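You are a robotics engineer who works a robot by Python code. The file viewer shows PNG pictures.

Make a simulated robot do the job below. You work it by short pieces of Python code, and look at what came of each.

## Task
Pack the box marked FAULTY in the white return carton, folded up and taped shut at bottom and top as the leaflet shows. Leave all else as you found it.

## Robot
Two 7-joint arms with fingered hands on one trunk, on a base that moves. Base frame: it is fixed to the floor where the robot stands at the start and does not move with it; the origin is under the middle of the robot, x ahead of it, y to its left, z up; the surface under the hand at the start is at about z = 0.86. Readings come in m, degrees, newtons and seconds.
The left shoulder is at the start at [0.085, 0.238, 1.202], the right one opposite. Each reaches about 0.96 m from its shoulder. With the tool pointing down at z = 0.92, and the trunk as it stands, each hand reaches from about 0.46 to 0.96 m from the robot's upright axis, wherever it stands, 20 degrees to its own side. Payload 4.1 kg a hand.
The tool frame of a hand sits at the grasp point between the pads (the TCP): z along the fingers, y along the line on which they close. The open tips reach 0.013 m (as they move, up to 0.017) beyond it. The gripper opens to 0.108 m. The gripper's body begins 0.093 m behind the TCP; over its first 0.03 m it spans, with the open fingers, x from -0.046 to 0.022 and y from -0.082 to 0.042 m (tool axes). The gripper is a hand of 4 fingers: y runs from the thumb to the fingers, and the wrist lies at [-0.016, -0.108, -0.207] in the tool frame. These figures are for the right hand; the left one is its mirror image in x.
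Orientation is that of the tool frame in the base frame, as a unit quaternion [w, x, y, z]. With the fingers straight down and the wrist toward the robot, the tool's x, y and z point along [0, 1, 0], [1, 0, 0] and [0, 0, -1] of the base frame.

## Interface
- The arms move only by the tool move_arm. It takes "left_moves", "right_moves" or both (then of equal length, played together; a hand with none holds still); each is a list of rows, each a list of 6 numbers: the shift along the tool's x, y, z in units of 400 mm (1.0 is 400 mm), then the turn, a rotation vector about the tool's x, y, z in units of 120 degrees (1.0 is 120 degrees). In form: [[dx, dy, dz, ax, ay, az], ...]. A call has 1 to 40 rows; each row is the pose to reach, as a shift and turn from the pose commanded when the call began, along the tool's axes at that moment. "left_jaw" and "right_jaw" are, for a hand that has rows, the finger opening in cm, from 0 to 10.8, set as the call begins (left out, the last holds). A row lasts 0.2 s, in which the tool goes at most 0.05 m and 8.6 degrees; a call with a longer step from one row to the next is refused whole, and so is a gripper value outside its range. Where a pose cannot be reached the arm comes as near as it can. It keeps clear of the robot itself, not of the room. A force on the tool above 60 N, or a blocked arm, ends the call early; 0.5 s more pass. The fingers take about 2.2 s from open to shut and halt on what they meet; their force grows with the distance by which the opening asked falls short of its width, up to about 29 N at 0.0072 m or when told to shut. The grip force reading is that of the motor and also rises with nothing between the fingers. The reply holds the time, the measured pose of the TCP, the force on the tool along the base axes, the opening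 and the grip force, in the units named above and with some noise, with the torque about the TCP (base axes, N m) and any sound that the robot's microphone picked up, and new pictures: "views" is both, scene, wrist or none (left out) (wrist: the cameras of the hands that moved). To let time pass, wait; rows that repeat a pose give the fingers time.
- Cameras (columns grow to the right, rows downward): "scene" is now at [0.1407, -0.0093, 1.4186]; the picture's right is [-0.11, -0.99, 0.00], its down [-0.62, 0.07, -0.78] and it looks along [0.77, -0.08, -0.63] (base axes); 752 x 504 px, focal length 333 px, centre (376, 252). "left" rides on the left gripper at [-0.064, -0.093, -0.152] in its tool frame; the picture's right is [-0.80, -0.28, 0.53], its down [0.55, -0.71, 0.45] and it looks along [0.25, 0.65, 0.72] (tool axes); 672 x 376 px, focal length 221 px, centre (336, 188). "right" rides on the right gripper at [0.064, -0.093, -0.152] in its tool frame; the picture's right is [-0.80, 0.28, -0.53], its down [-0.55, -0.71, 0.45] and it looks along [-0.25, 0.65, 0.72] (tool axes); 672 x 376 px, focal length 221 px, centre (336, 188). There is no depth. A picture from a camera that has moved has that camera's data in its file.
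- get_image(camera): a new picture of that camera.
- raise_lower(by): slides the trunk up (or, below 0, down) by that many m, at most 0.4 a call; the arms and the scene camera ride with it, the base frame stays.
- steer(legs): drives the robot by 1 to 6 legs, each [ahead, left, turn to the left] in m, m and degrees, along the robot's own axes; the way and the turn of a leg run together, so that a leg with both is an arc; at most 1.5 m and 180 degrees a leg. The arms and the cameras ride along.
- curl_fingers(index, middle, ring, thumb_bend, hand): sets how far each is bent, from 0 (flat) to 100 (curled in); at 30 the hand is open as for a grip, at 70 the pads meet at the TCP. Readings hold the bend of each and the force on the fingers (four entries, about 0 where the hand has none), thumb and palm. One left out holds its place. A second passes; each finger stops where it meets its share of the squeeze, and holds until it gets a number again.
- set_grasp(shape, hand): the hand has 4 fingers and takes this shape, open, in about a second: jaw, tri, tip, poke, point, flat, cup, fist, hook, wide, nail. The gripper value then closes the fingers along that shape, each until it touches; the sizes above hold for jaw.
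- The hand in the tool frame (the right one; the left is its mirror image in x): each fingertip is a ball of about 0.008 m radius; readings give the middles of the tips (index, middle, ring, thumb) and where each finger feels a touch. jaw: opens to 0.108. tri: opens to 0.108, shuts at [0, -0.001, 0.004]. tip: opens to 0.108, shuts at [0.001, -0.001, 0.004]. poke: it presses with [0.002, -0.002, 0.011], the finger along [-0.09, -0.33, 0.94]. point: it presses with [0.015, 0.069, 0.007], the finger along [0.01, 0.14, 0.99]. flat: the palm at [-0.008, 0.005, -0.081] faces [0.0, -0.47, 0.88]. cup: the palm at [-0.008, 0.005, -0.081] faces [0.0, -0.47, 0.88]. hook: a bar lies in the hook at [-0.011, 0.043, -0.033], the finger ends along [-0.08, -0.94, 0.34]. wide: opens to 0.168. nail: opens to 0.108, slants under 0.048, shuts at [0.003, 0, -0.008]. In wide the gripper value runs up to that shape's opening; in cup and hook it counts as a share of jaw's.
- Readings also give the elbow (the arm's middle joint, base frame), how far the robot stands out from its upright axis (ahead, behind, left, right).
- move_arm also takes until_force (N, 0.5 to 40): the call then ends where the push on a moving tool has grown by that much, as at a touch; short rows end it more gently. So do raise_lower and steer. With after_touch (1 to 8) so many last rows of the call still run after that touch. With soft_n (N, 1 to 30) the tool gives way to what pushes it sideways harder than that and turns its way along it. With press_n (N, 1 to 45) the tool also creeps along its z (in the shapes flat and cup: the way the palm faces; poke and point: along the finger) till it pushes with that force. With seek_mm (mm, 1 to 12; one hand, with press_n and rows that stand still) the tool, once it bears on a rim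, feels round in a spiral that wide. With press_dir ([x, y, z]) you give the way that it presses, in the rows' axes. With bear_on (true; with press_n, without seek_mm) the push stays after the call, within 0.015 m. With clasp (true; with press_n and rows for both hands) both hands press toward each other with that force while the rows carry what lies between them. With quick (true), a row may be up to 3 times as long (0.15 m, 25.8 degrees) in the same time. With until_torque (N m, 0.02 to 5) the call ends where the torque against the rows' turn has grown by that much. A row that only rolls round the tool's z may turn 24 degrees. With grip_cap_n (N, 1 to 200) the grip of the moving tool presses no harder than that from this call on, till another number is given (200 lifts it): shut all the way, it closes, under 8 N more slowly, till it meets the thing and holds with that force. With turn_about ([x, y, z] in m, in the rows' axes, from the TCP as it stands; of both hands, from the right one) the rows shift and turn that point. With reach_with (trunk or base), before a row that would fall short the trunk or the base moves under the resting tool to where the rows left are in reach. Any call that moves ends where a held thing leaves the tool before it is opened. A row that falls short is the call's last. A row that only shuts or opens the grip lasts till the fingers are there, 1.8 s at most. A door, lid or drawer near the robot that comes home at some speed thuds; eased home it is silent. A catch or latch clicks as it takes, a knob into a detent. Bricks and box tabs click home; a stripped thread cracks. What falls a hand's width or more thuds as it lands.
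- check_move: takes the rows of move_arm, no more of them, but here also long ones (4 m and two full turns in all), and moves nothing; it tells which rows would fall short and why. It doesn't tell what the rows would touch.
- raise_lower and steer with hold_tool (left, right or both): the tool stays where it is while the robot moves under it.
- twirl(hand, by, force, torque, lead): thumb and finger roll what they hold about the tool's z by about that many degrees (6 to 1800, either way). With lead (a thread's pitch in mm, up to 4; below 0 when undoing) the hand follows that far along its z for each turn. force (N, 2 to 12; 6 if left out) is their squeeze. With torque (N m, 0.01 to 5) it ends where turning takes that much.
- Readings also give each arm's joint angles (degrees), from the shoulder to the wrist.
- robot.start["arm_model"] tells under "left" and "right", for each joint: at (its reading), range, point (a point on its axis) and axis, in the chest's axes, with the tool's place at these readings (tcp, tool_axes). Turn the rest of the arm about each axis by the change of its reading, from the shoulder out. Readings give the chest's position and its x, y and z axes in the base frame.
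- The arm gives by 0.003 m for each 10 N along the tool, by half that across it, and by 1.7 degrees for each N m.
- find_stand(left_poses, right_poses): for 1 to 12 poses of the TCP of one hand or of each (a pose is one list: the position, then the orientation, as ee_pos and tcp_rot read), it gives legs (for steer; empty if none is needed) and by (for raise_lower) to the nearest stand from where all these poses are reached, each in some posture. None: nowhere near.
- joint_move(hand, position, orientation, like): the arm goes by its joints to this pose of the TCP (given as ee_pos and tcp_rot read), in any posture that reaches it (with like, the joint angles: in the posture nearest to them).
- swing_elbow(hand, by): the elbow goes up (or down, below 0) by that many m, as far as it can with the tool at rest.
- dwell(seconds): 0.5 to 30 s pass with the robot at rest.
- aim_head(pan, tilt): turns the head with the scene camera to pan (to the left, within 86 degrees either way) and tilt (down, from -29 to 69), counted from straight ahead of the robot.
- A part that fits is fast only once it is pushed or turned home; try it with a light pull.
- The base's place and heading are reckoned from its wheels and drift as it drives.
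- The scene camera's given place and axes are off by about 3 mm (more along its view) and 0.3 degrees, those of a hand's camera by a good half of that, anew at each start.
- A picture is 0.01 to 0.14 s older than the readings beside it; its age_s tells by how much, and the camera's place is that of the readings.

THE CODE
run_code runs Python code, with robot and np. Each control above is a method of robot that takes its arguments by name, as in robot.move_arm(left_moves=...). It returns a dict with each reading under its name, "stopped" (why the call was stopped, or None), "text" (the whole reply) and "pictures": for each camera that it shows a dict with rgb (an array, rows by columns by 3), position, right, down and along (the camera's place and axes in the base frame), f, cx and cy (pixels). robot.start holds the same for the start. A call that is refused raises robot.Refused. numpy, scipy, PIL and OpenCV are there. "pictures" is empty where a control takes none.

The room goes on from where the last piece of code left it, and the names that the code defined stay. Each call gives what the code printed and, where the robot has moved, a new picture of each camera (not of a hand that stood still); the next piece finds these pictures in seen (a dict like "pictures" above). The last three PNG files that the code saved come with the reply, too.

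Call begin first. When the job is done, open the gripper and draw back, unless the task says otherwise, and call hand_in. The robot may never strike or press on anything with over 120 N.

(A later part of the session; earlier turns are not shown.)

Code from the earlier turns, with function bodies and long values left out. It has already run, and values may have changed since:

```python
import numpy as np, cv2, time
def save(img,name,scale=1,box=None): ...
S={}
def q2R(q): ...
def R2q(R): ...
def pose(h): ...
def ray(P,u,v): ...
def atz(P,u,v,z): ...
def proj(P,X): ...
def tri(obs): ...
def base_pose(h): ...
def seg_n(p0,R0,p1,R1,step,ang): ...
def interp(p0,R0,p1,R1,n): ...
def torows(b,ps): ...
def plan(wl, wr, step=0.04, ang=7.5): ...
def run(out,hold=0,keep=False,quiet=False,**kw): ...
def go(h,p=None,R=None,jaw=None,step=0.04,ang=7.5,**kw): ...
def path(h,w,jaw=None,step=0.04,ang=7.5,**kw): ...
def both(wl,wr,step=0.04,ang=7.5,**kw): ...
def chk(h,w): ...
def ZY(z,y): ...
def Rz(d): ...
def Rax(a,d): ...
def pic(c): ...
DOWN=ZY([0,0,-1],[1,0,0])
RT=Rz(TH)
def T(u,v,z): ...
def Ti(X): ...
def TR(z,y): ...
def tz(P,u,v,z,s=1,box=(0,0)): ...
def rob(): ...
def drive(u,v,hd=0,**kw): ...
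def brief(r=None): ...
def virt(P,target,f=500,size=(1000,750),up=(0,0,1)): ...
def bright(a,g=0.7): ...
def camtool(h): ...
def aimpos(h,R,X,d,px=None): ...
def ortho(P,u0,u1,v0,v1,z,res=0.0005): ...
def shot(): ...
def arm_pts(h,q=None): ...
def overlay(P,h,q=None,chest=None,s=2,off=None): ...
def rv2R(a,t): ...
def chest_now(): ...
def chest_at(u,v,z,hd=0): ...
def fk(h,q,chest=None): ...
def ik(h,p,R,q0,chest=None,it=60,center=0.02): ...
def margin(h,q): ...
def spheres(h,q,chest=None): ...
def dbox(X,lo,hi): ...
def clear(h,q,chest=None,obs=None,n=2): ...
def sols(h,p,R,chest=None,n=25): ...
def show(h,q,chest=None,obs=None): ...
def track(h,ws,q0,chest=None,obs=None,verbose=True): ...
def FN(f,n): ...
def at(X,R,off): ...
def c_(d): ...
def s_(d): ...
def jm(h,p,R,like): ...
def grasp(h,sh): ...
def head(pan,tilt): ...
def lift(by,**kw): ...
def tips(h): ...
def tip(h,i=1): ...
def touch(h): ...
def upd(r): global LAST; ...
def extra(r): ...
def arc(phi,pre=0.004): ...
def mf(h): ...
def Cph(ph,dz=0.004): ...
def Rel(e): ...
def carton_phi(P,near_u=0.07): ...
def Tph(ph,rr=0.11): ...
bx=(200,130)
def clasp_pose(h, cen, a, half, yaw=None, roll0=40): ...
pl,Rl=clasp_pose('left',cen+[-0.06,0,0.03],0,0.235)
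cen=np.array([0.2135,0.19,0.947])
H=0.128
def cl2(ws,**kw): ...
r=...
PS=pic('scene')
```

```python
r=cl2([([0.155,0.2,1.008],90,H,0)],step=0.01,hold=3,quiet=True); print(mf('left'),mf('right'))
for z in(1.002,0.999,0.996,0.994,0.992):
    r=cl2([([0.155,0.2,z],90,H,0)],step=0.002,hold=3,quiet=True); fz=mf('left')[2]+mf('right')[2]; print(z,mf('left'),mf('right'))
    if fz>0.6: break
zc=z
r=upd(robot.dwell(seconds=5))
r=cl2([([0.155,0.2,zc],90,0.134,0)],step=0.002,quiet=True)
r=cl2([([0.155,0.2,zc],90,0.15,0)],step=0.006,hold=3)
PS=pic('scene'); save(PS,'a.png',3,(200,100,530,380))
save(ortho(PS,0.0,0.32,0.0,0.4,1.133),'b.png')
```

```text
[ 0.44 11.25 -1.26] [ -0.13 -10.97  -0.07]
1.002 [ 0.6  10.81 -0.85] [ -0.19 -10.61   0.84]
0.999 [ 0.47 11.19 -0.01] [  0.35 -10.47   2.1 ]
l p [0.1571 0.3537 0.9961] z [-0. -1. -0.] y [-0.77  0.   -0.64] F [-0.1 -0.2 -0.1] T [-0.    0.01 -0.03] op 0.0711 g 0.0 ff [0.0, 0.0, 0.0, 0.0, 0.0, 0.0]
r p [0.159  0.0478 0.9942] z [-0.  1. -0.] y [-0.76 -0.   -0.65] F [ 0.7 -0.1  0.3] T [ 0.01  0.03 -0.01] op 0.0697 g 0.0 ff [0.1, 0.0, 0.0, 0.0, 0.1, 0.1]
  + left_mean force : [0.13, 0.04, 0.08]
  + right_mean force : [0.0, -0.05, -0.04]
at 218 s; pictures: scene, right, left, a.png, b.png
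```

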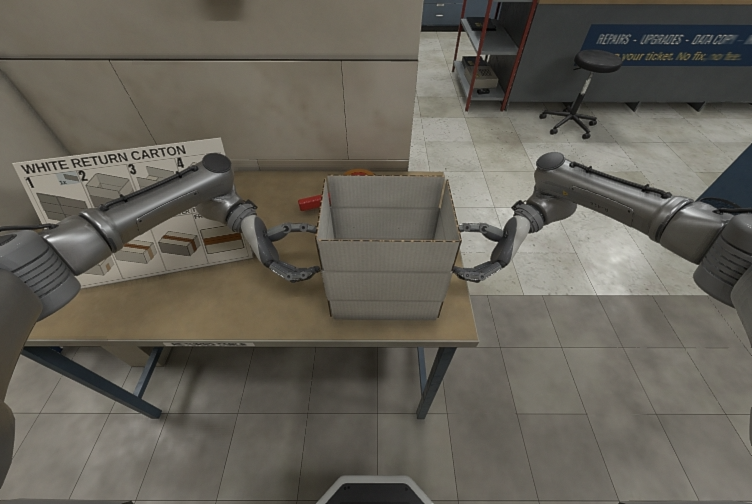

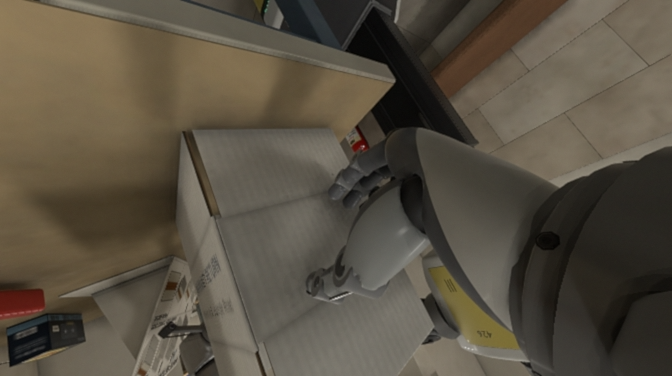

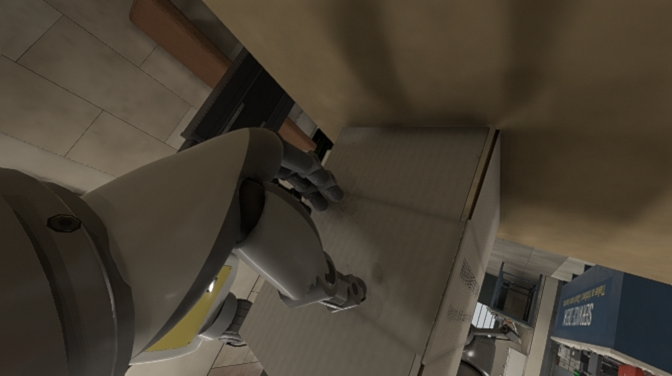

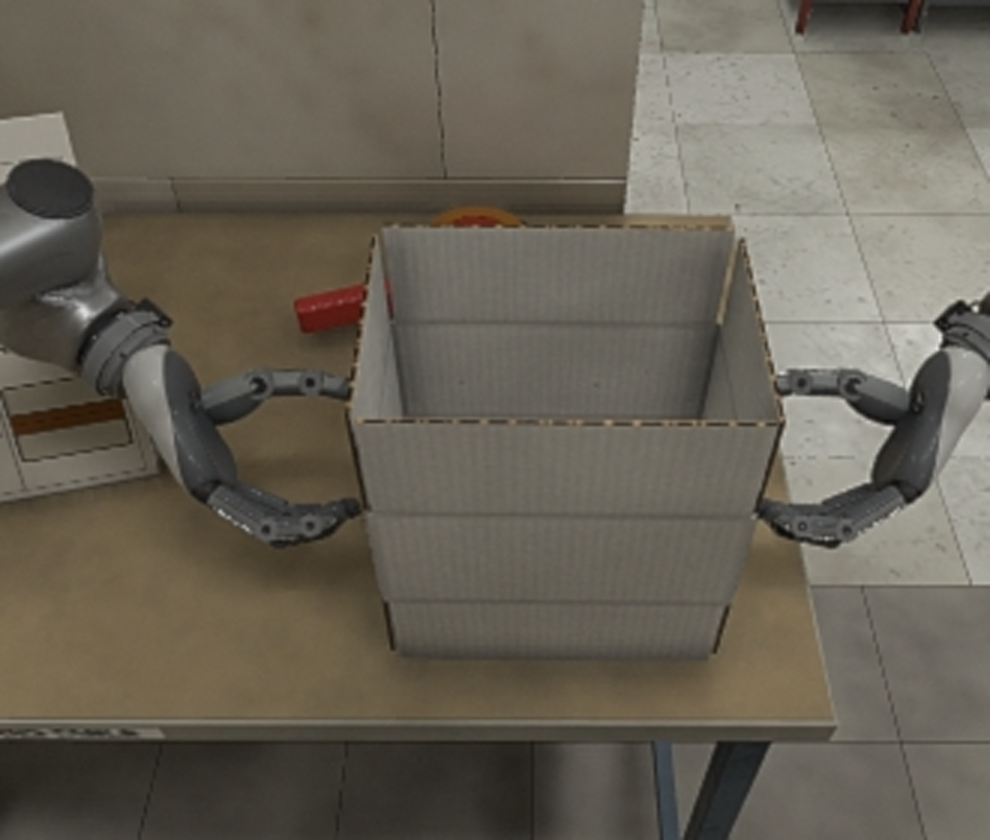

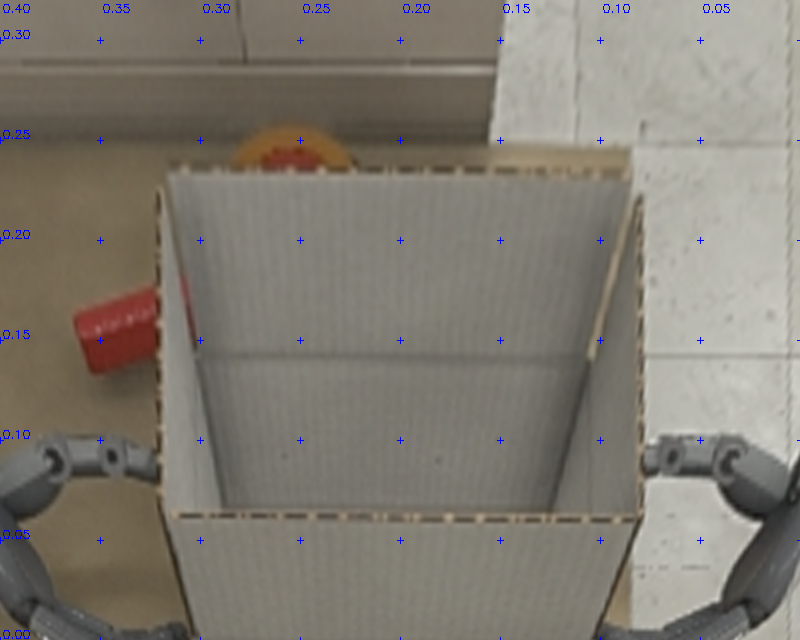

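```python
MF={'left':np.array([0.012,0.1145,-0.0215]),'right':np.array([-0.0115,0.1143,-0.0213])}
def flap_pose(h,hinge,inw,beta,r,pitch,gap=0.0095,fwd=0.0):
    inw=np.array(inw,float); up=np.array([0,0,1.])
    X=np.array(hinge)+r*(s_(beta)*inw+c_(beta)*up)+gap*(-c_(beta)*inw+s_(beta)*up)
    f=c_(pitch)*inw-s_(pitch)*up+np.array([fwd,0,0]); n=-s_(pitch)*inw-c_(pitch)*up
    return at(X,FN(f,n),MF[h])
HG={'left':([0.148,0.321,1.045],[0,-1,0]),'right':([0.148,0.079,1.045],[0,1,0])}
ch=chest_at(-0.435,0.22,1.38)
for h in('left','right'):
    s=1 if h=='left' else -1
    w=[clasp_pose(h,[0.13,0.2,1.08],60,0.17,yaw=0),clasp_pose(h,[0.12,0.2,1.15],0,0.20,yaw=0),flap_pose(h,*HG[h],0,0.062,35,0.04,0.25)]+[flap_pose(h,*HG[h],b,0.062,35+b*0.28,fwd=0.25) for b in(0,45,90,125)]
    track(h,w,S[h+'_joint angles'],ch)
```

```text
l [0.136 0.374 1.078] [ 44.  59. -50.  98. 125. -66. 128.] m 30 err 0.0 elb [-0.13  0.75  1.26] (0.069, 'cam', 'leaflet')
l [0.125 0.404 1.154] [ 25.  72. -38. 123.  97. -29. 103.] m 21 err 0.0 elb [-0.24  0.81  1.28] (0.136, 'cam', 'leaflet')
l [0.114 0.473 1.096] [ 38.  66. -38. 124.  81. -66. -24.] m 20 err 0.0 elb [-0.17  0.78  1.28] (0.176, 'palm', 'leaflet')
l [0.114 0.442 1.096] [ 40.  63. -41. 125.  77. -67. -19.] m 19 err 0.0 elb [-0.16  0.77  1.27] (0.252, 'palm', 'leaflet')
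l [0.114 0.395 1.109] [ 52.  56. -52. 126.  69. -80.  -7.] m 18 err 0.0 elb [-0.09  0.72  1.28] (0.276, 'palm', 'leaflet')
l [0.114 0.365 1.092] [ 61.  48. -64. 123.  63. -89.   1.] m 19 err 0.0 elb [-0.04  0.66  1.29] (0.272, 'palm', 'table')
l [0.114 0.362 1.072] [ 67.  44. -75. 120.  62. -92.   4.] m 22 err 0.0 elb [-0.02  0.63  1.31] (0.242, 'palm', 'table')
r [0.136 0.026 1.078] [ 46.  64. -55.  94. 132. -67. 121.] m 23 err 0.0 elb [-0.14 -0.32  1.29] (0.166, 'palm', 'table')
r [ 0.125 -0.004  1.154] [ 23.  75. -34. 119. 111. -31.  90.] m 25 err 0.0 elb [-0.25 -0.38  1.3 ] (0.198, 'palm', 'table')
r [ 0.115 -0.073  1.096] [ 33.  68. -32. 121.  84. -68. -30.] m 23 err 0.0 elb [-0.2  -0.35  1.28] (0.265, 'palm', 'table')
r [ 0.115 -0.042  1.096] [ 35.  65. -35. 123.  81. -68. -26.] m 21 err 0.0 elb [-0.18 -0.34  1.27] (0.294, 'palm', 'table')
r [0.115 0.005 1.11 ] [ 48.  59. -47. 126.  71. -80. -12.] m 18 err 0.0 elb [-0.12 -0.3   1.28] (0.297, 'palm', 'table')
r [0.115 0.036 1.092] [ 57.  52. -60. 125.  63. -89.  -4.] m 18 err 0.0 elb [-0.07 -0.25  1.29] (0.272, 'palm', 'table')
r [0.115 0.038 1.073] [ 62.  48. -71. 122.  60. -93.  -0.] m 21 err 0.0 elb [-0.04 -0.22  1.3 ] (0.242, 'palm', 'table')
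at 218 s; pictures: none, as the robot has not moved
```

```python
r=both([clasp_pose('left',[0.125,0.2,1.09],70,0.165,yaw=0)],[clasp_pose('right',[0.125,0.2,1.09],70,0.165,yaw=0)],step=0.02,quiet=True)
lift(0.045)
W={h:[clasp_pose(h,[0.11,0.2,1.16],0,0.23,yaw=0),flap_pose(h,*HG[h],0,0.085,35,0.06,0.25)] for h in HG}
r=both(W['left'],W['right'])
grasp('left','flat');grasp('right','flat')
r=both([flap_pose('left',*HG['left'],0,0.062,35,0.02,0.25)],[flap_pose('right',*HG['right'],0,0.062,35,0.02,0.25)],hold=2)
print(tips('left'),tips('right'),S['left_joint angles'],S['right_joint angles'])
```

```text
chest [-0.4321  0.2204  1.3821] None
l p [0.1142 0.491  1.1192] z [ 0.11  0.12 -0.99] y [ 0.22 -0.97 -0.1 ] F [-0.3  0.3  0.1] T [0.01 0.03 0.01] op 0.0711 g 0.1 ff [0.0, 0.0, 0.1, 0.1, 0.1, 0.0]
r p [ 0.1138 -0.0918  1.1193] z [ 0.12 -0.12 -0.99] y [ 0.21  0.97 -0.1 ] F [-0.7 -0.5 -0.2] T [ 0.03 -0.01  0.01] op 0.0699 g 0.0 ff [0.0, 0.0, 0.1, 0.0, 0.0, 0.0]
l p [0.1143 0.4534 1.0955] z [ 0.11  0.13 -0.98] y [ 0.22 -0.97 -0.11] F [-0.1 -0.2 -0.4] T [0.   0.   0.04] op 0.1037 g 0.0 ff [0.1, 0.0, 0.1, 0.0, 0.0, 0.0]
r p [ 0.1158 -0.0527  1.095 ] z [ 0.11 -0.13 -0.98] y [ 0.22  0.97 -0.11] F [-0.8 -0.6  0. ] T [-0.01  0.02 -0.01] op 0.0 g 0.1 ff [0.1, 0.0, 0.1, 0.1, 0.0, 0.0]
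  + left_mean force : [-0.16, 0.01, 0.39]
  + right_mean force : [0.35, 0.11, -0.14]
[[0.1221 0.3457 1.1096]
 [0.147  0.3457 1.1009]
 [0.1678 0.3556 1.1155]
 [0.1089 0.3937 1.1176]] [[0.1238 0.0546 1.1084]
 [0.1501 0.0596 1.1051]
 [0.1698 0.0448 1.1144]
 [0.111  0.0058 1.1168]] [37.9, 64.0, -38.5, 125.4, 77.9, -68.0, -20.5] [38.1, 70.6, -40.1, 123.7, 83.6, -62.9, -25.8]
at 232 s; pictures: scene, right, left
```

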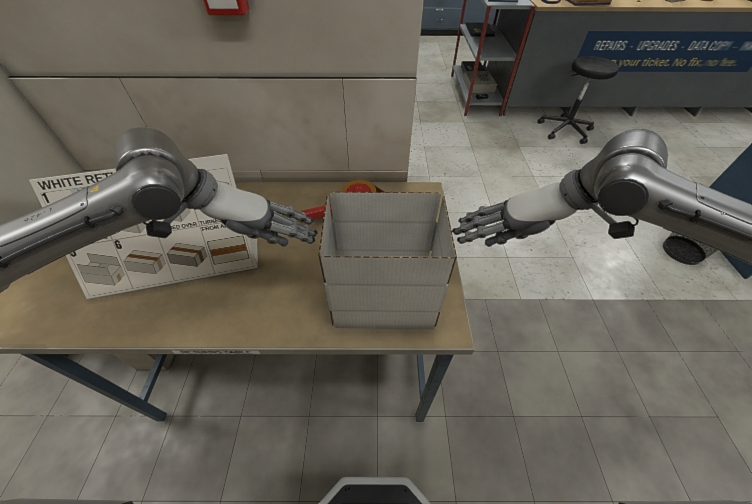

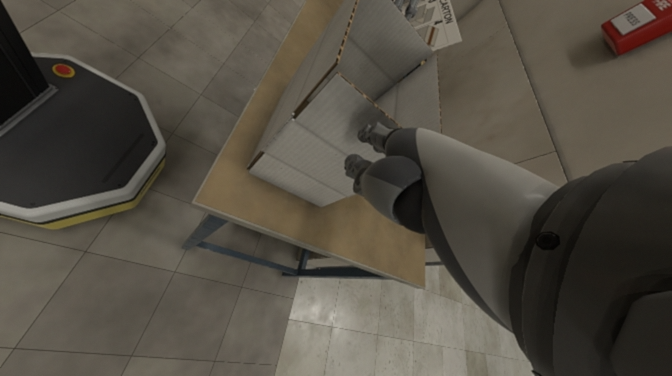

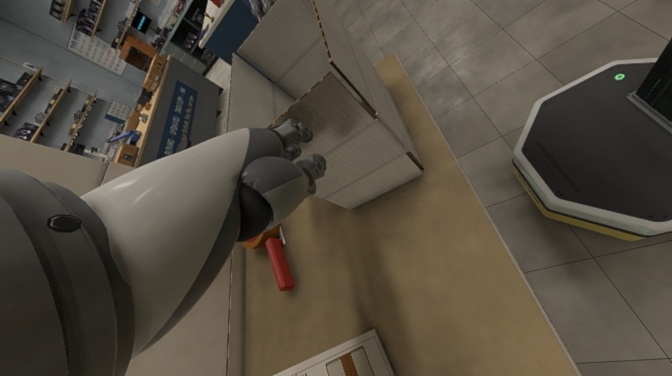

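```python
MF={h:tip(h) for h in HG}; print(MF)
def fold2(betas,r_=0.062,p0=35,k=0.28,fwd=0.25,lim=7,gap=0.0095,hold=2):
    for b in betas:
        r=both([flap_pose('left',*HG['left'],b,r_,p0+b*k,gap,fwd)],[flap_pose('right',*HG['right'],b,r_,p0+b*k,gap,fwd)],step=0.006,ang=3,hold=hold,keep=True,quiet=True)
        print(b,r['stopped'],mf('left'),mf('right'),S['left_finger forces'][:5],S['right_finger forces'][:5])
        if r['stopped'] or max(np.linalg.norm(mf('left')),np.linalg.norm(mf('right')))>lim: print('LIMIT'); break
fold2([0,10,20,35,50])
PS=pic('scene'); save(PS,'a.png',3,(230,130,560,360))
```

```text
{'left': array([ 0.0109,  0.111 , -0.0159]), 'right': array([-0.0119,  0.1153, -0.021 ])}
0 None [ 0.09  1.35 -0.11] [ 0.07 -0.77  0.  ] [0.1, 0.8, 0.1, 0.0, 0.1] [0.0, 0.3, 0.0, 0.0, 0.1]
10 None [-0.23  2.94  0.29] [-0.28 -2.76  0.17] [0.1, 2.8, 0.0, 0.0, 0.1] [0.0, 3.0, 0.0, 0.0, 0.0]
20 None [0.31 4.16 0.23] [-0.3 -4.4  0.5] [0.0, 4.3, 0.0, 0.0, 0.0] [0.0, 4.1, 0.0, 0.1, 0.0]
35 None [-0.01  3.92  1.34] [-0.26 -4.87  1.43] [0.0, 3.0, 0.0, 0.0, 0.0] [0.0, 4.1, 0.0, 0.0, 0.0]
50 None [0.35 2.26 3.42] [-0.08 -4.04  2.07] [0.0, 3.6, 0.0, 0.0, 0.1] [0.1, 4.1, 0.1, 0.0, 0.0]
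at 240 s; pictures: scene, right, left, a.png
```

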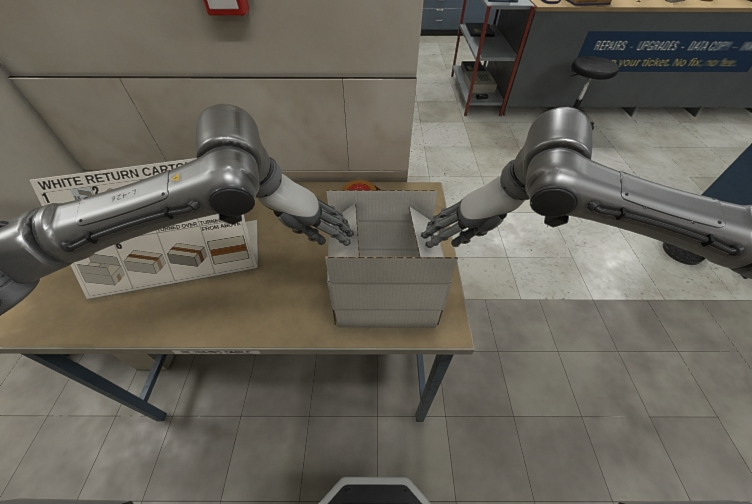

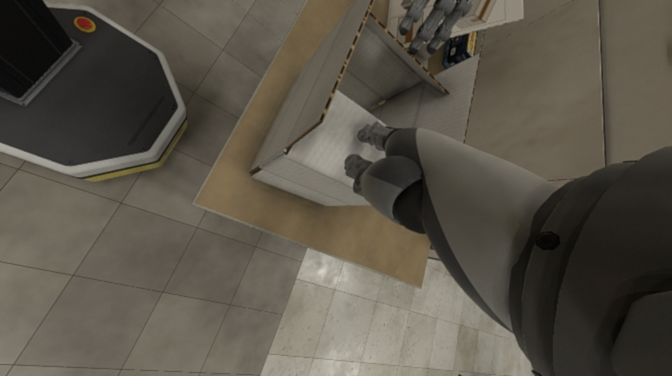

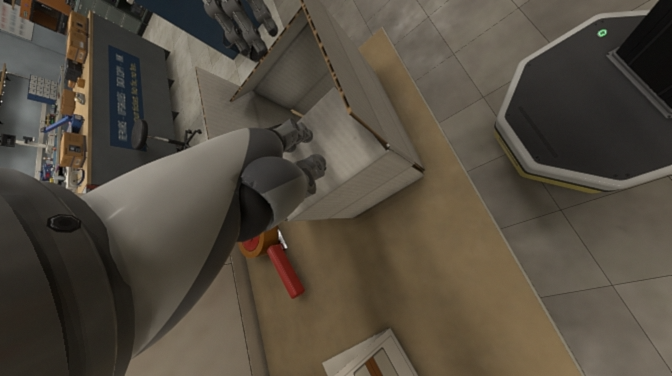

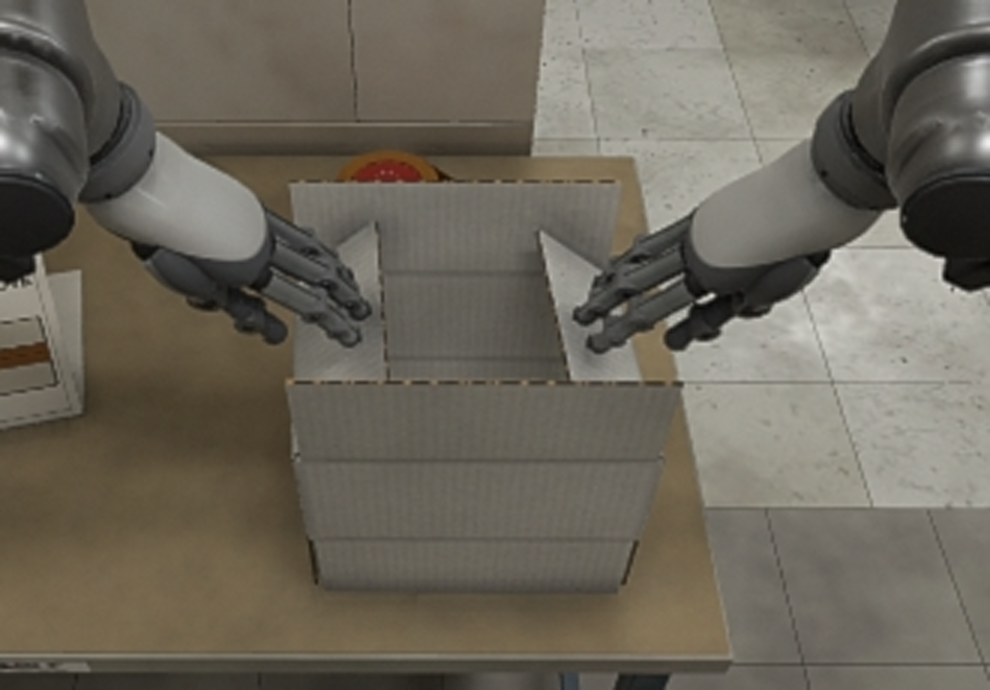

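```python
fold2([65,80,95,110,120],lim=8)
PS=pic('scene'); save(PS,'a.png',3,(230,130,560,360))
```

```text
65 None [0.67 2.34 4.74] [-0.32 -3.11  4.9 ] [0.0, 4.5, 0.0, 0.1, 0.1] [0.0, 5.1, 0.0, 0.1, 0.0]
80 None [-0.31  2.6   5.37] [ 0.37 -2.05  4.32] [0.0, 5.6, 0.0, 0.0, 0.0] [0.0, 4.9, 0.0, 0.1, 0.0]
95 None [-1.41  0.77  3.76] [ 1.3  -0.89  3.54] [0.0, 2.9, 0.0, 0.0, 0.0] [0.0, 2.8, 0.0, 0.1, 0.1]
110 None [-0.86  0.2   2.61] [0.56 0.8  2.84] [0.0, 2.8, 0.0, 0.0, 0.0] [0.0, 2.9, 0.0, 0.0, 0.0]
120 None [-0.89 -0.84  2.77] [0.42 2.01 2.42] [0.0, 2.7, 0.0, 0.1, 0.0] [0.1, 3.2, 0.0, 0.1, 0.0]
at 246 s; pictures: scene, right, left, a.png
```

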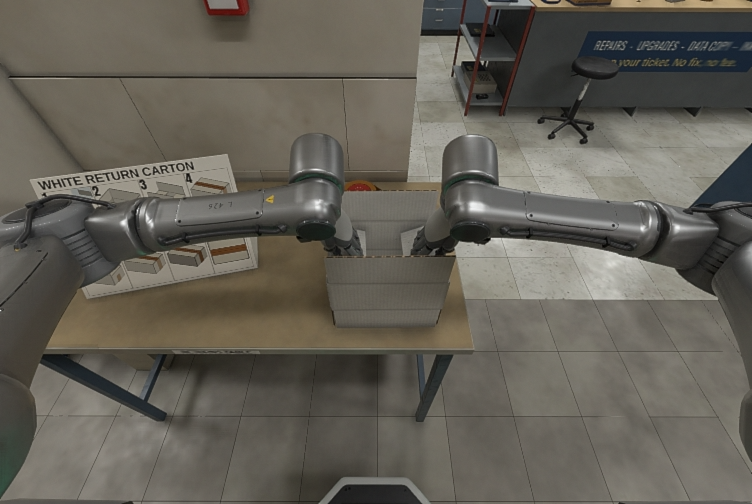

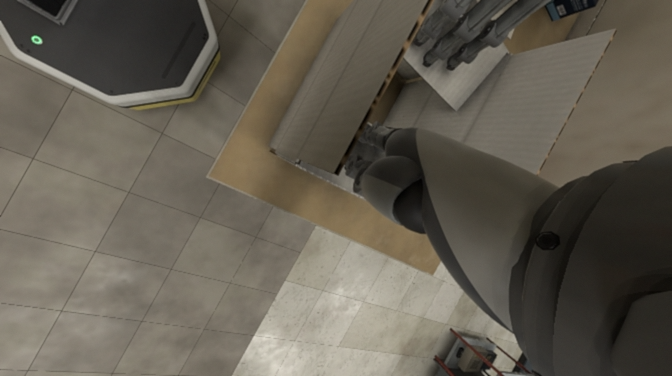

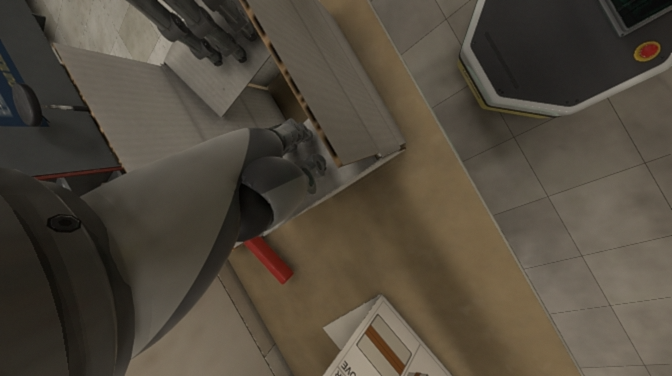

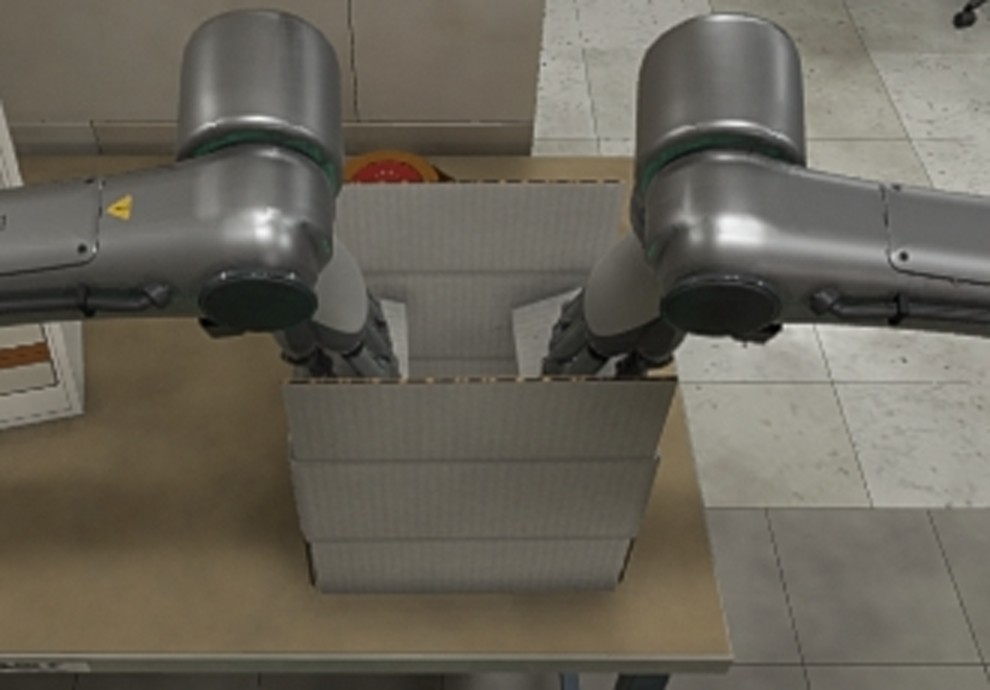

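```python
for k in range(3):
    r=upd(robot.dwell(seconds=3)); print(S['time'],mf('left'),mf('right'),S['left_finger forces'][:3],S['right_finger forces'][:3])
fold2([112,104,96,88,80,70,60],lim=8,hold=3)
PS=pic('scene'); save(PS,'a.png',3,(230,130,560,360))
```

```text
249.1 [-0.5  -1.54  1.8 ] [0.25 2.43 2.13] [0.1, 2.3, 0.0] [0.0, 2.6, 0.0]
252.1 [-0.14 -0.89  1.9 ] [0.07 1.52 1.72] [0.0, 1.8, 0.0] [0.0, 1.9, 0.1]
255.1 [ 0.08 -0.64  1.54] [-0.23  0.75  2.  ] [0.1, 2.0, 0.0] [0.0, 2.5, 0.1]
112 None [ 0.16 -0.62  1.13] [ 0.22 -0.04  0.9 ] [0.0, 0.9, 0.0, 0.1, 0.0] [0.1, 1.4, 0.1, 0.0, 0.0]
104 None [-0.1  -0.27  0.32] [-0.18  0.13  0.94] [0.0, 0.7, 0.1, 0.0, 0.0] [0.1, 0.9, 0.0, 0.0, 0.1]
96 None [0.09 0.03 0.52] [-0.19  0.06  0.52] [0.1, 0.3, 0.0, 0.0, 0.0] [0.1, 0.2, 0.0, 0.0, 0.0]
88 None [-0.28  0.32  0.27] [-0.34  0.36 -0.31] [0.0, 0.0, 0.0, 0.0, 0.1] [0.0, 0.0, 0.0, 0.0, 0.1]
80 None [-0.01 -0.15  0.36] [ 0.25 -0.1  -0.24] [0.1, 0.0, 0.1, 0.0, 0.1] [0.0, 0.0, 0.1, 0.0, 0.0]
70 None [-0.25  0.31  0.21] [-0.28 -0.23 -0.07] [0.0, 0.1, 0.0, 0.0, 0.0] [0.1, 0.0, 0.1, 0.1, 0.1]
60 None [-0.04  0.37  0.16] [-0.4   0.04  0.3 ] [0.1, 0.1, 0.0, 0.1, 0.0] [0.1, 0.0, 0.1, 0.0, 0.1]
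at 263 s; pictures: scene, right, left, a.png
```

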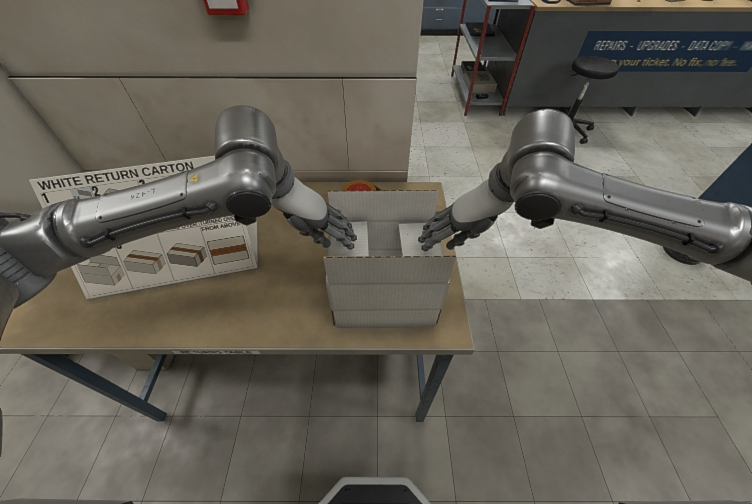

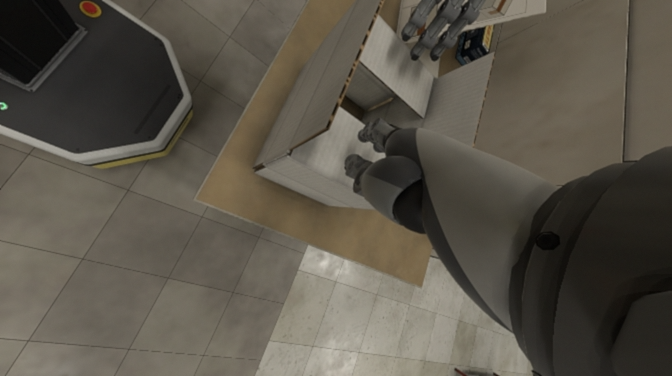

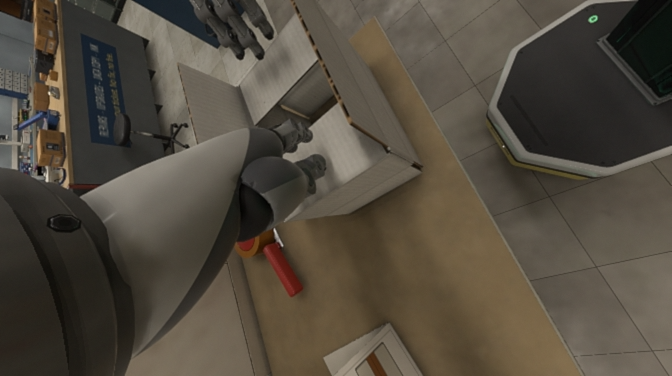

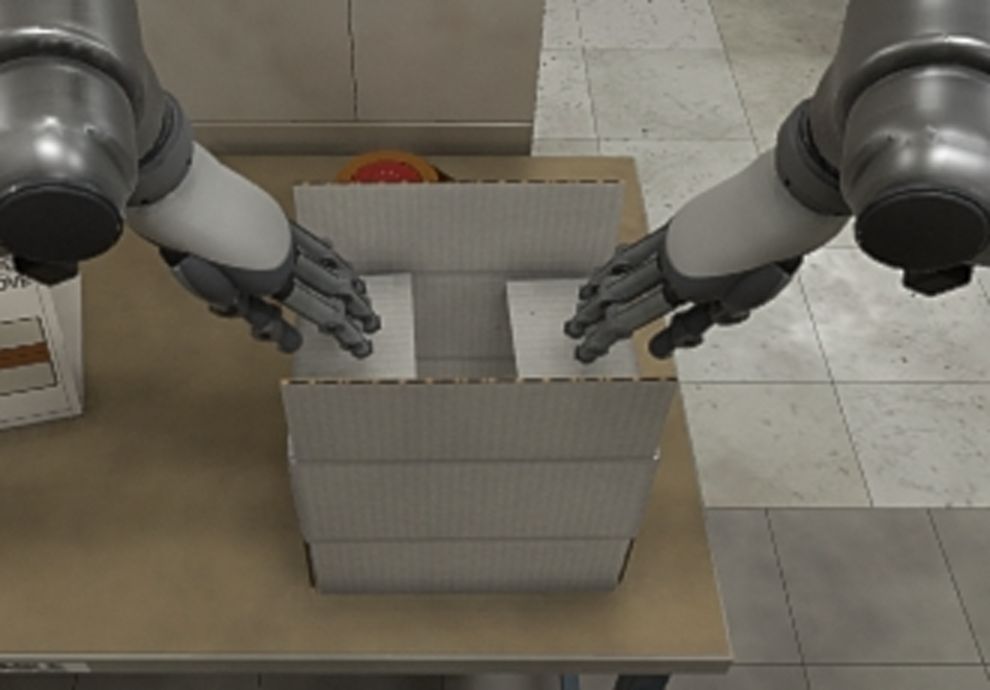

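```python
r=both([flap_pose('left',*HG['left'],0,0.12,40,0.09,0.25)],[flap_pose('right',*HG['right'],0,0.14,40,0.03,0.25)],quiet=True)
grasp('right','jaw')
PS=pic('scene'); save(ortho(PS,0.0,0.32,0.0,0.4,1.133),'b.png')
def turn_pose(c,a,z=1.103,rad=0.0865,tilt=0):
    Q=Rz(a); return at(np.r_[c[0],c[1],z]+Q@np.array([-rad,0,0]),RT@Q@DOWN,[-0.004,0,0.003])
c0=[0.148,0.2]; c1=[0.165,0.17]
w=[turn_pose(c0,0,1.17),turn_pose(c0,0),turn_pose([0.155,0.19],45),turn_pose(c1,90),turn_pose(c1,90,1.18)]
q=track('right',w,S['right_joint angles'])
chk('right',w)
```

```text
r [0.061 0.204 1.173] [  70.   37.  -71.  138.   43. -109.  105.] m 2 err 0.0 elb [ 0.   -0.14  1.31] (0.371, 'palm', 'table')
r [0.061 0.204 1.106] [  70.   38.  -84.  136.   35. -100.  110.] m 6 err 0.0 elb [ 0.   -0.15  1.31] (0.304, 'palm', 'table')
r [0.091 0.132 1.106] [ 70.  62. -87. 134.  41. -51.  59.] m 7 err 0.0 elb [-0.07 -0.28  1.38] (0.304, 'palm', 'table')
r [0.161 0.084 1.106] [ 80.  61. -85. 106. 115. -44. -41.] m 13 err 0.0 elb [-0.05 -0.26  1.42] (0.304, 'palm', 'table')
r [0.161 0.084 1.183] [ 82.  63. -77. 108. 117. -53. -37.] m 36 err 0.0 elb [-0.06 -0.27  1.45] (0.33, 'palm', 'table')
every row is in reach
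right fingertips at the last pose, as now bent (base frame): [[0.642, -0.209, 1.179], [0.66, -0.216, 1.178], [0.679, -0.218, 1.184], [0.611, -0.323, 1.178]]
at 265 s; pictures: scene, right, left, b.png
```

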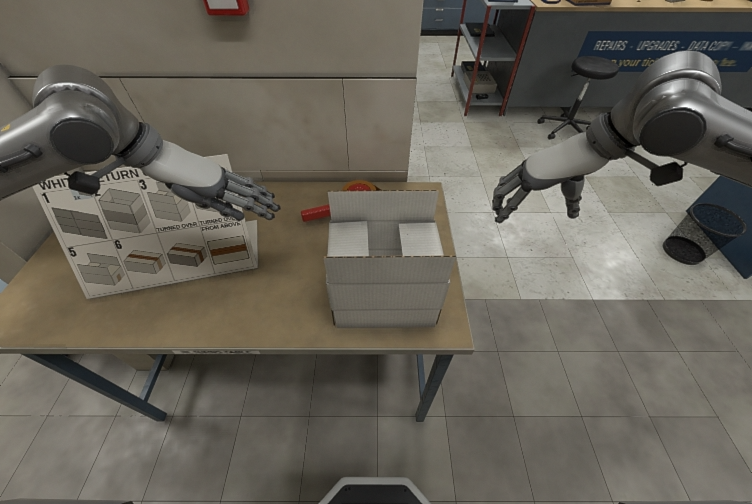

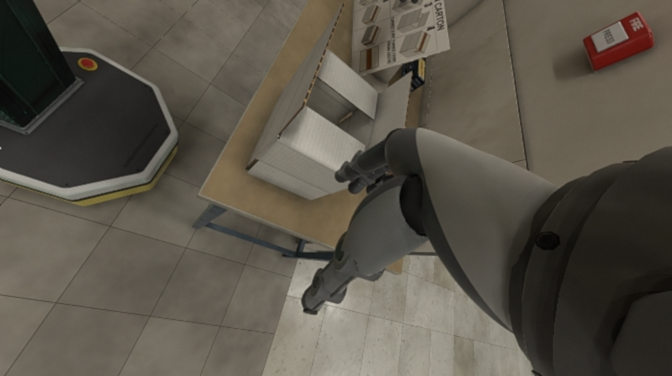

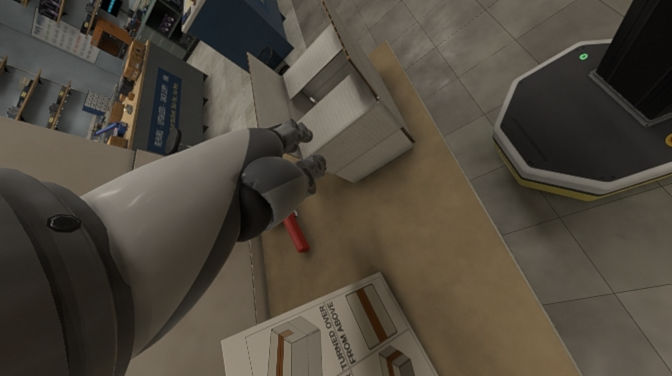

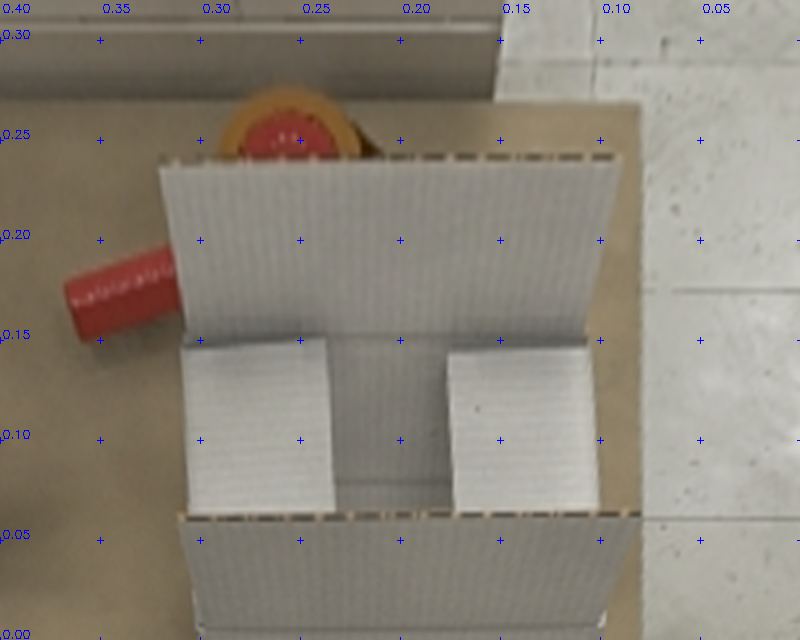

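```python
r=go('left',pose('left')[0]+RT@[0.02,0.08,0.02],quiet=True)
r=drive(-0.49,0.22,0)
PS=pic('scene'); save(ortho(PS,0.0,0.32,0.0,0.4,1.133),'b.png')
r=path('right',[(T(0.06,0.03,1.19),None),turn_pose([0.1485,0.196],0.8,1.17)],jaw=4.5)
A=pic('right'); save(A,'a.png',1.5)
```

```text
robot (array([-0.493 ,  0.2218]), 0.0) None
l p [0.0846 0.6022 1.1877] z [ 0.11  0.22 -0.97] y [ 0.21 -0.96 -0.19] F [ 0.   1.  -0.5] T [-0.02 -0.03  0.01] op 0.1037 g 0.1 ff [0.0, 0.0, 0.0, 0.0, 0.0, 0.0]
r p [0.064  0.1973 1.1702] z [-0. -0. -1.] y [ 1.    0.02 -0.  ] F [ 0.6 -0.6 -0.7] T [ 0.01 -0.02 -0.01] op 0.0441 g 0.0 ff [0.1, 0.0, 0.0, 0.1, 0.0, 0.0]
  off right [ 0.0013 -0.0022 -0.0028] 0.2
at 272 s; pictures: scene, right, left, b.png, a.png
```

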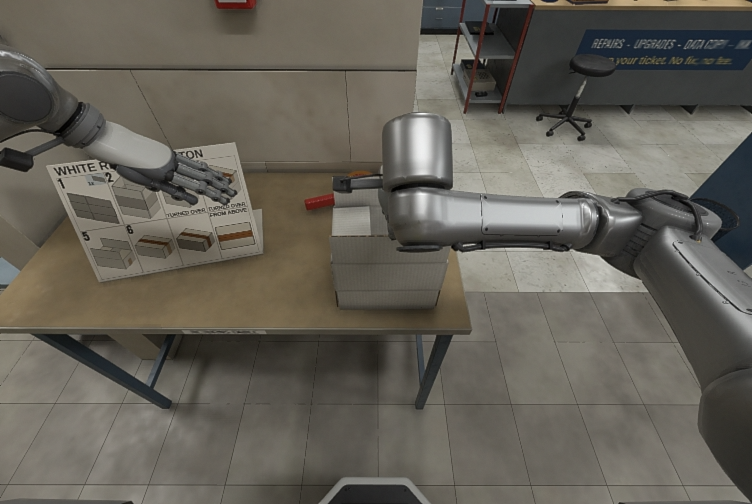

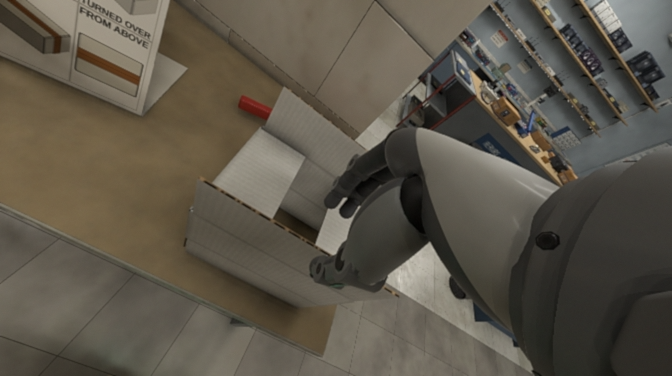

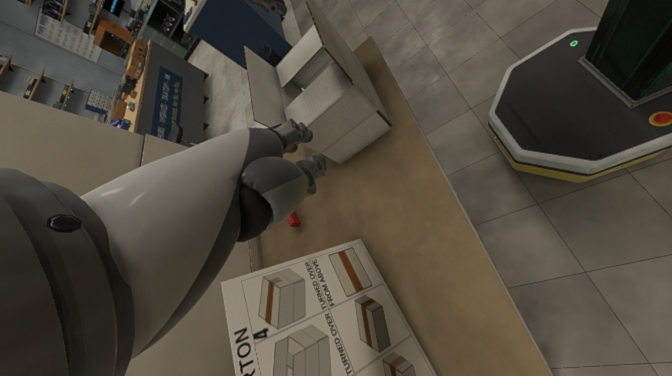

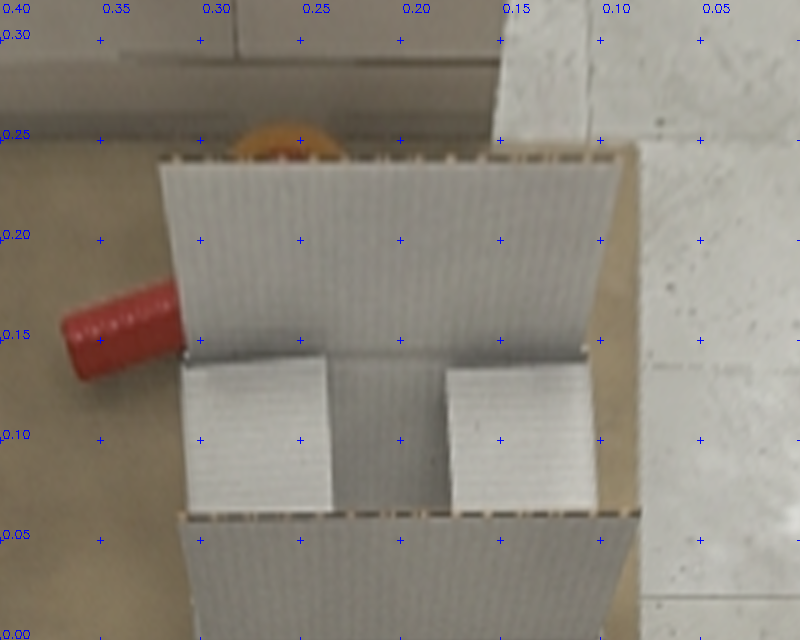

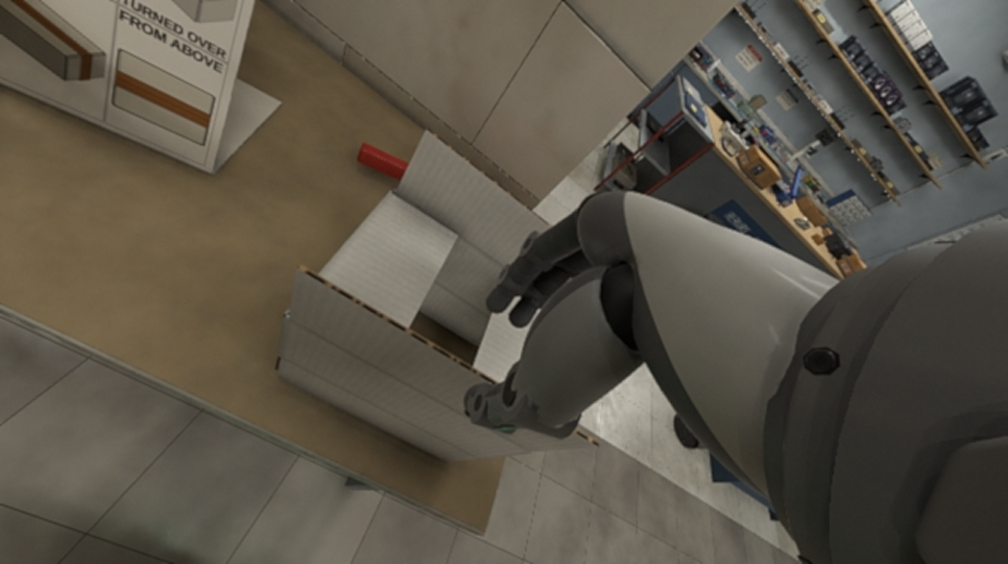

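```python
r=go('right',*turn_pose([0.1485,0.196],0.8,1.108),step=0.015,quiet=True)
r=go('right',*turn_pose([0.1485,0.196],0.8,1.108),jaw=0,grip_cap_n=12,hold=6)
if S['right_grip_force']>4:
    ws=[turn_pose(np.array([0.1485,0.196])+(np.array([0.172,0.17])-[0.1485,0.196])*min(1,k/4),0.8+89.2*k/9,1.110) for k in range(1,10)]
    r=path('right',ws,step=0.008,ang=3.5,hold=2)
PS=pic('scene'); save(PS,'a.png',3,(230,130,560,360))
```

```text
l p [0.0846 0.602  1.1879] z [ 0.11  0.22 -0.97] y [ 0.21 -0.96 -0.19] F [ 0.3 -0.7 -0.6] T [-0.01  0.01  0.  ] op 0.1037 g 0.1 ff [0.0, 0.1, 0.0, 0.0, 0.1, 0.1]
r p [0.0632 0.1987 1.1108] z [-0.  0. -1.] y [ 1.    0.02 -0.  ] F [0.3 0.5 1.1] T [-0.03  0.02  0.05] op 0.0007 g 10.9 ff [1.0, 0.0, 1.0, 0.0, 1.4, 0.0]
  + left_mean force : [0.16, 0.05, 0.09]
  + right_mean force : [0.08, -0.21, 0.33]
  touch r [[0.062, 0.208, 1.106], None, [0.063, 0.17, 1.11], [0.057, 0.198, 1.108]]
l p [0.0844 0.6017 1.1879] z [ 0.11  0.22 -0.97] y [ 0.21 -0.96 -0.19] F [-0.6  0.5 -0.9] T [ 0.03 -0.02  0.  ] op 0.1037 g 0.0 ff [0.0, 0.0, 0.0, 0.0, 0.0, 0.0]
r p [0.1662 0.0828 1.114 ] z [ 0.01 -0.   -1.  ] y [ 0.01  1.   -0.  ] F [ 0.7 -0.7 -0.4] T [ 0.    0.   -0.05] op 0.0002 g 12.3 ff [7.4, 3.3, 0.1, 0.0, 11.0, 0.0]
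  + left_mean force : [-0.05, -0.17, 0.15]
  + right_mean force : [0.36, -0.21, -0.43]
  touch r [[0.156, 0.085, 1.109], [0.175, 0.081, 1.111], None, [0.166, 0.08, 1.111]]
at 282 s; pictures: scene, right, a.png
```

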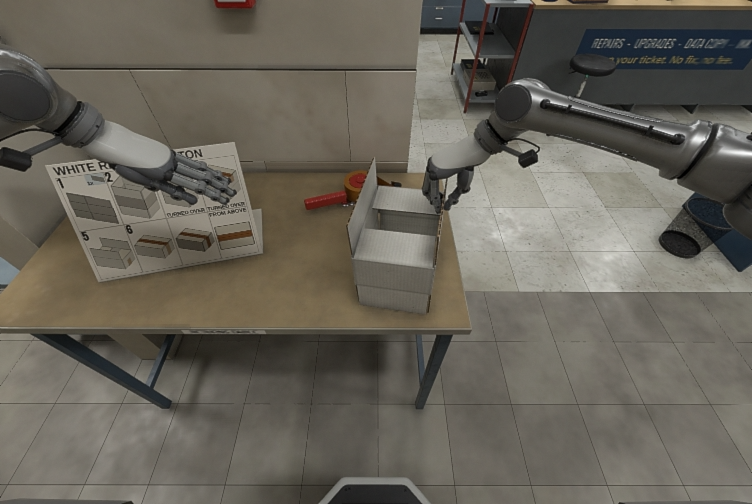

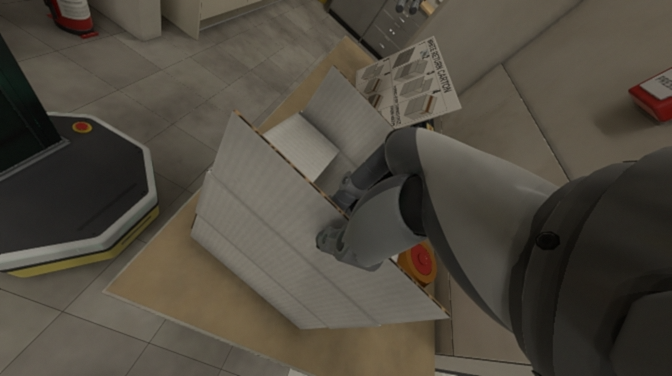

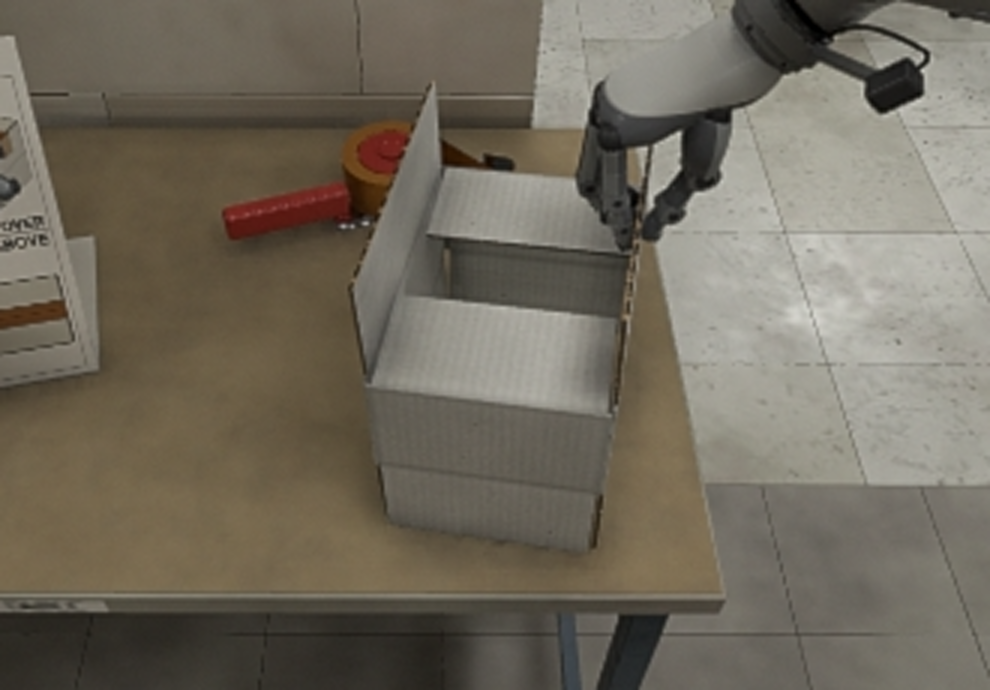

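```python
bx=(230,130)
a=tz(PS,433,83,1.135,3,bx);b=tz(PS,351,285,1.135,3,bx); print(a,b,np.degrees(np.arctan2(a[1]-b[1],a[0]-b[0])))
c=tz(PS,368,383,1.048,3,bx);d=tz(PS,610,416,1.048,3,bx); print(c,d,np.degrees(np.arctan2(-(c[0]-d[0]),c[1]-d[1])))
yaw=np.degrees(np.arctan2(a[1]-b[1],a[0]-b[0]))
p,R=pose('right'); pt=Ti(p)
ws=[(T(pt[0]+0.004*k/4,pt[1]+0.004*k/4,1.1125),Rz(-yaw*k/4)@R) for k in range(1,5)]
r=path('right',ws,step=0.008,ang=2,hold=2)
PS=pic('scene'); save(PS,'a.png',3,(230,130,560,360)); save(ortho(PS,0.0,0.36,0.0,0.4,1.135),'b.png')
```

```text
[0.3063 0.2281 1.135 ] [0.0884 0.2791 1.135 ] -13.17797079095853
[0.079  0.2726 1.048 ] [0.0505 0.1079 1.048 ] -9.820900372172577
l p [0.0845 0.6018 1.1877] z [ 0.11  0.22 -0.97] y [ 0.21 -0.96 -0.19] F [-0.  -0.7  0.1] T [-0.02  0.   -0.01] op 0.1037 g 0.1 ff [0.0, 0.0, 0.1, 0.1, 0.0, 0.1]
r p [0.1707 0.0876 1.1115] z [ 0.    0.01 -1.  ] y [-0.22  0.97  0.01] F [-0.  -0.4 -1.2] T [ 0.02 -0.01 -0.09] op 0.0002 g 12.0 ff [7.6, 4.2, 0.0, 0.0, 11.6, 0.0]
  + left_mean force : [-0.12, -0.21, 0.23]
  + right_mean force : [0.09, -0.19, -0.11]
  touch r [[0.16, 0.088, 1.106], [0.178, 0.088, 1.108], None, [0.172, 0.085, 1.109]]
at 284 s; pictures: scene, right, a.png, b.png
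```

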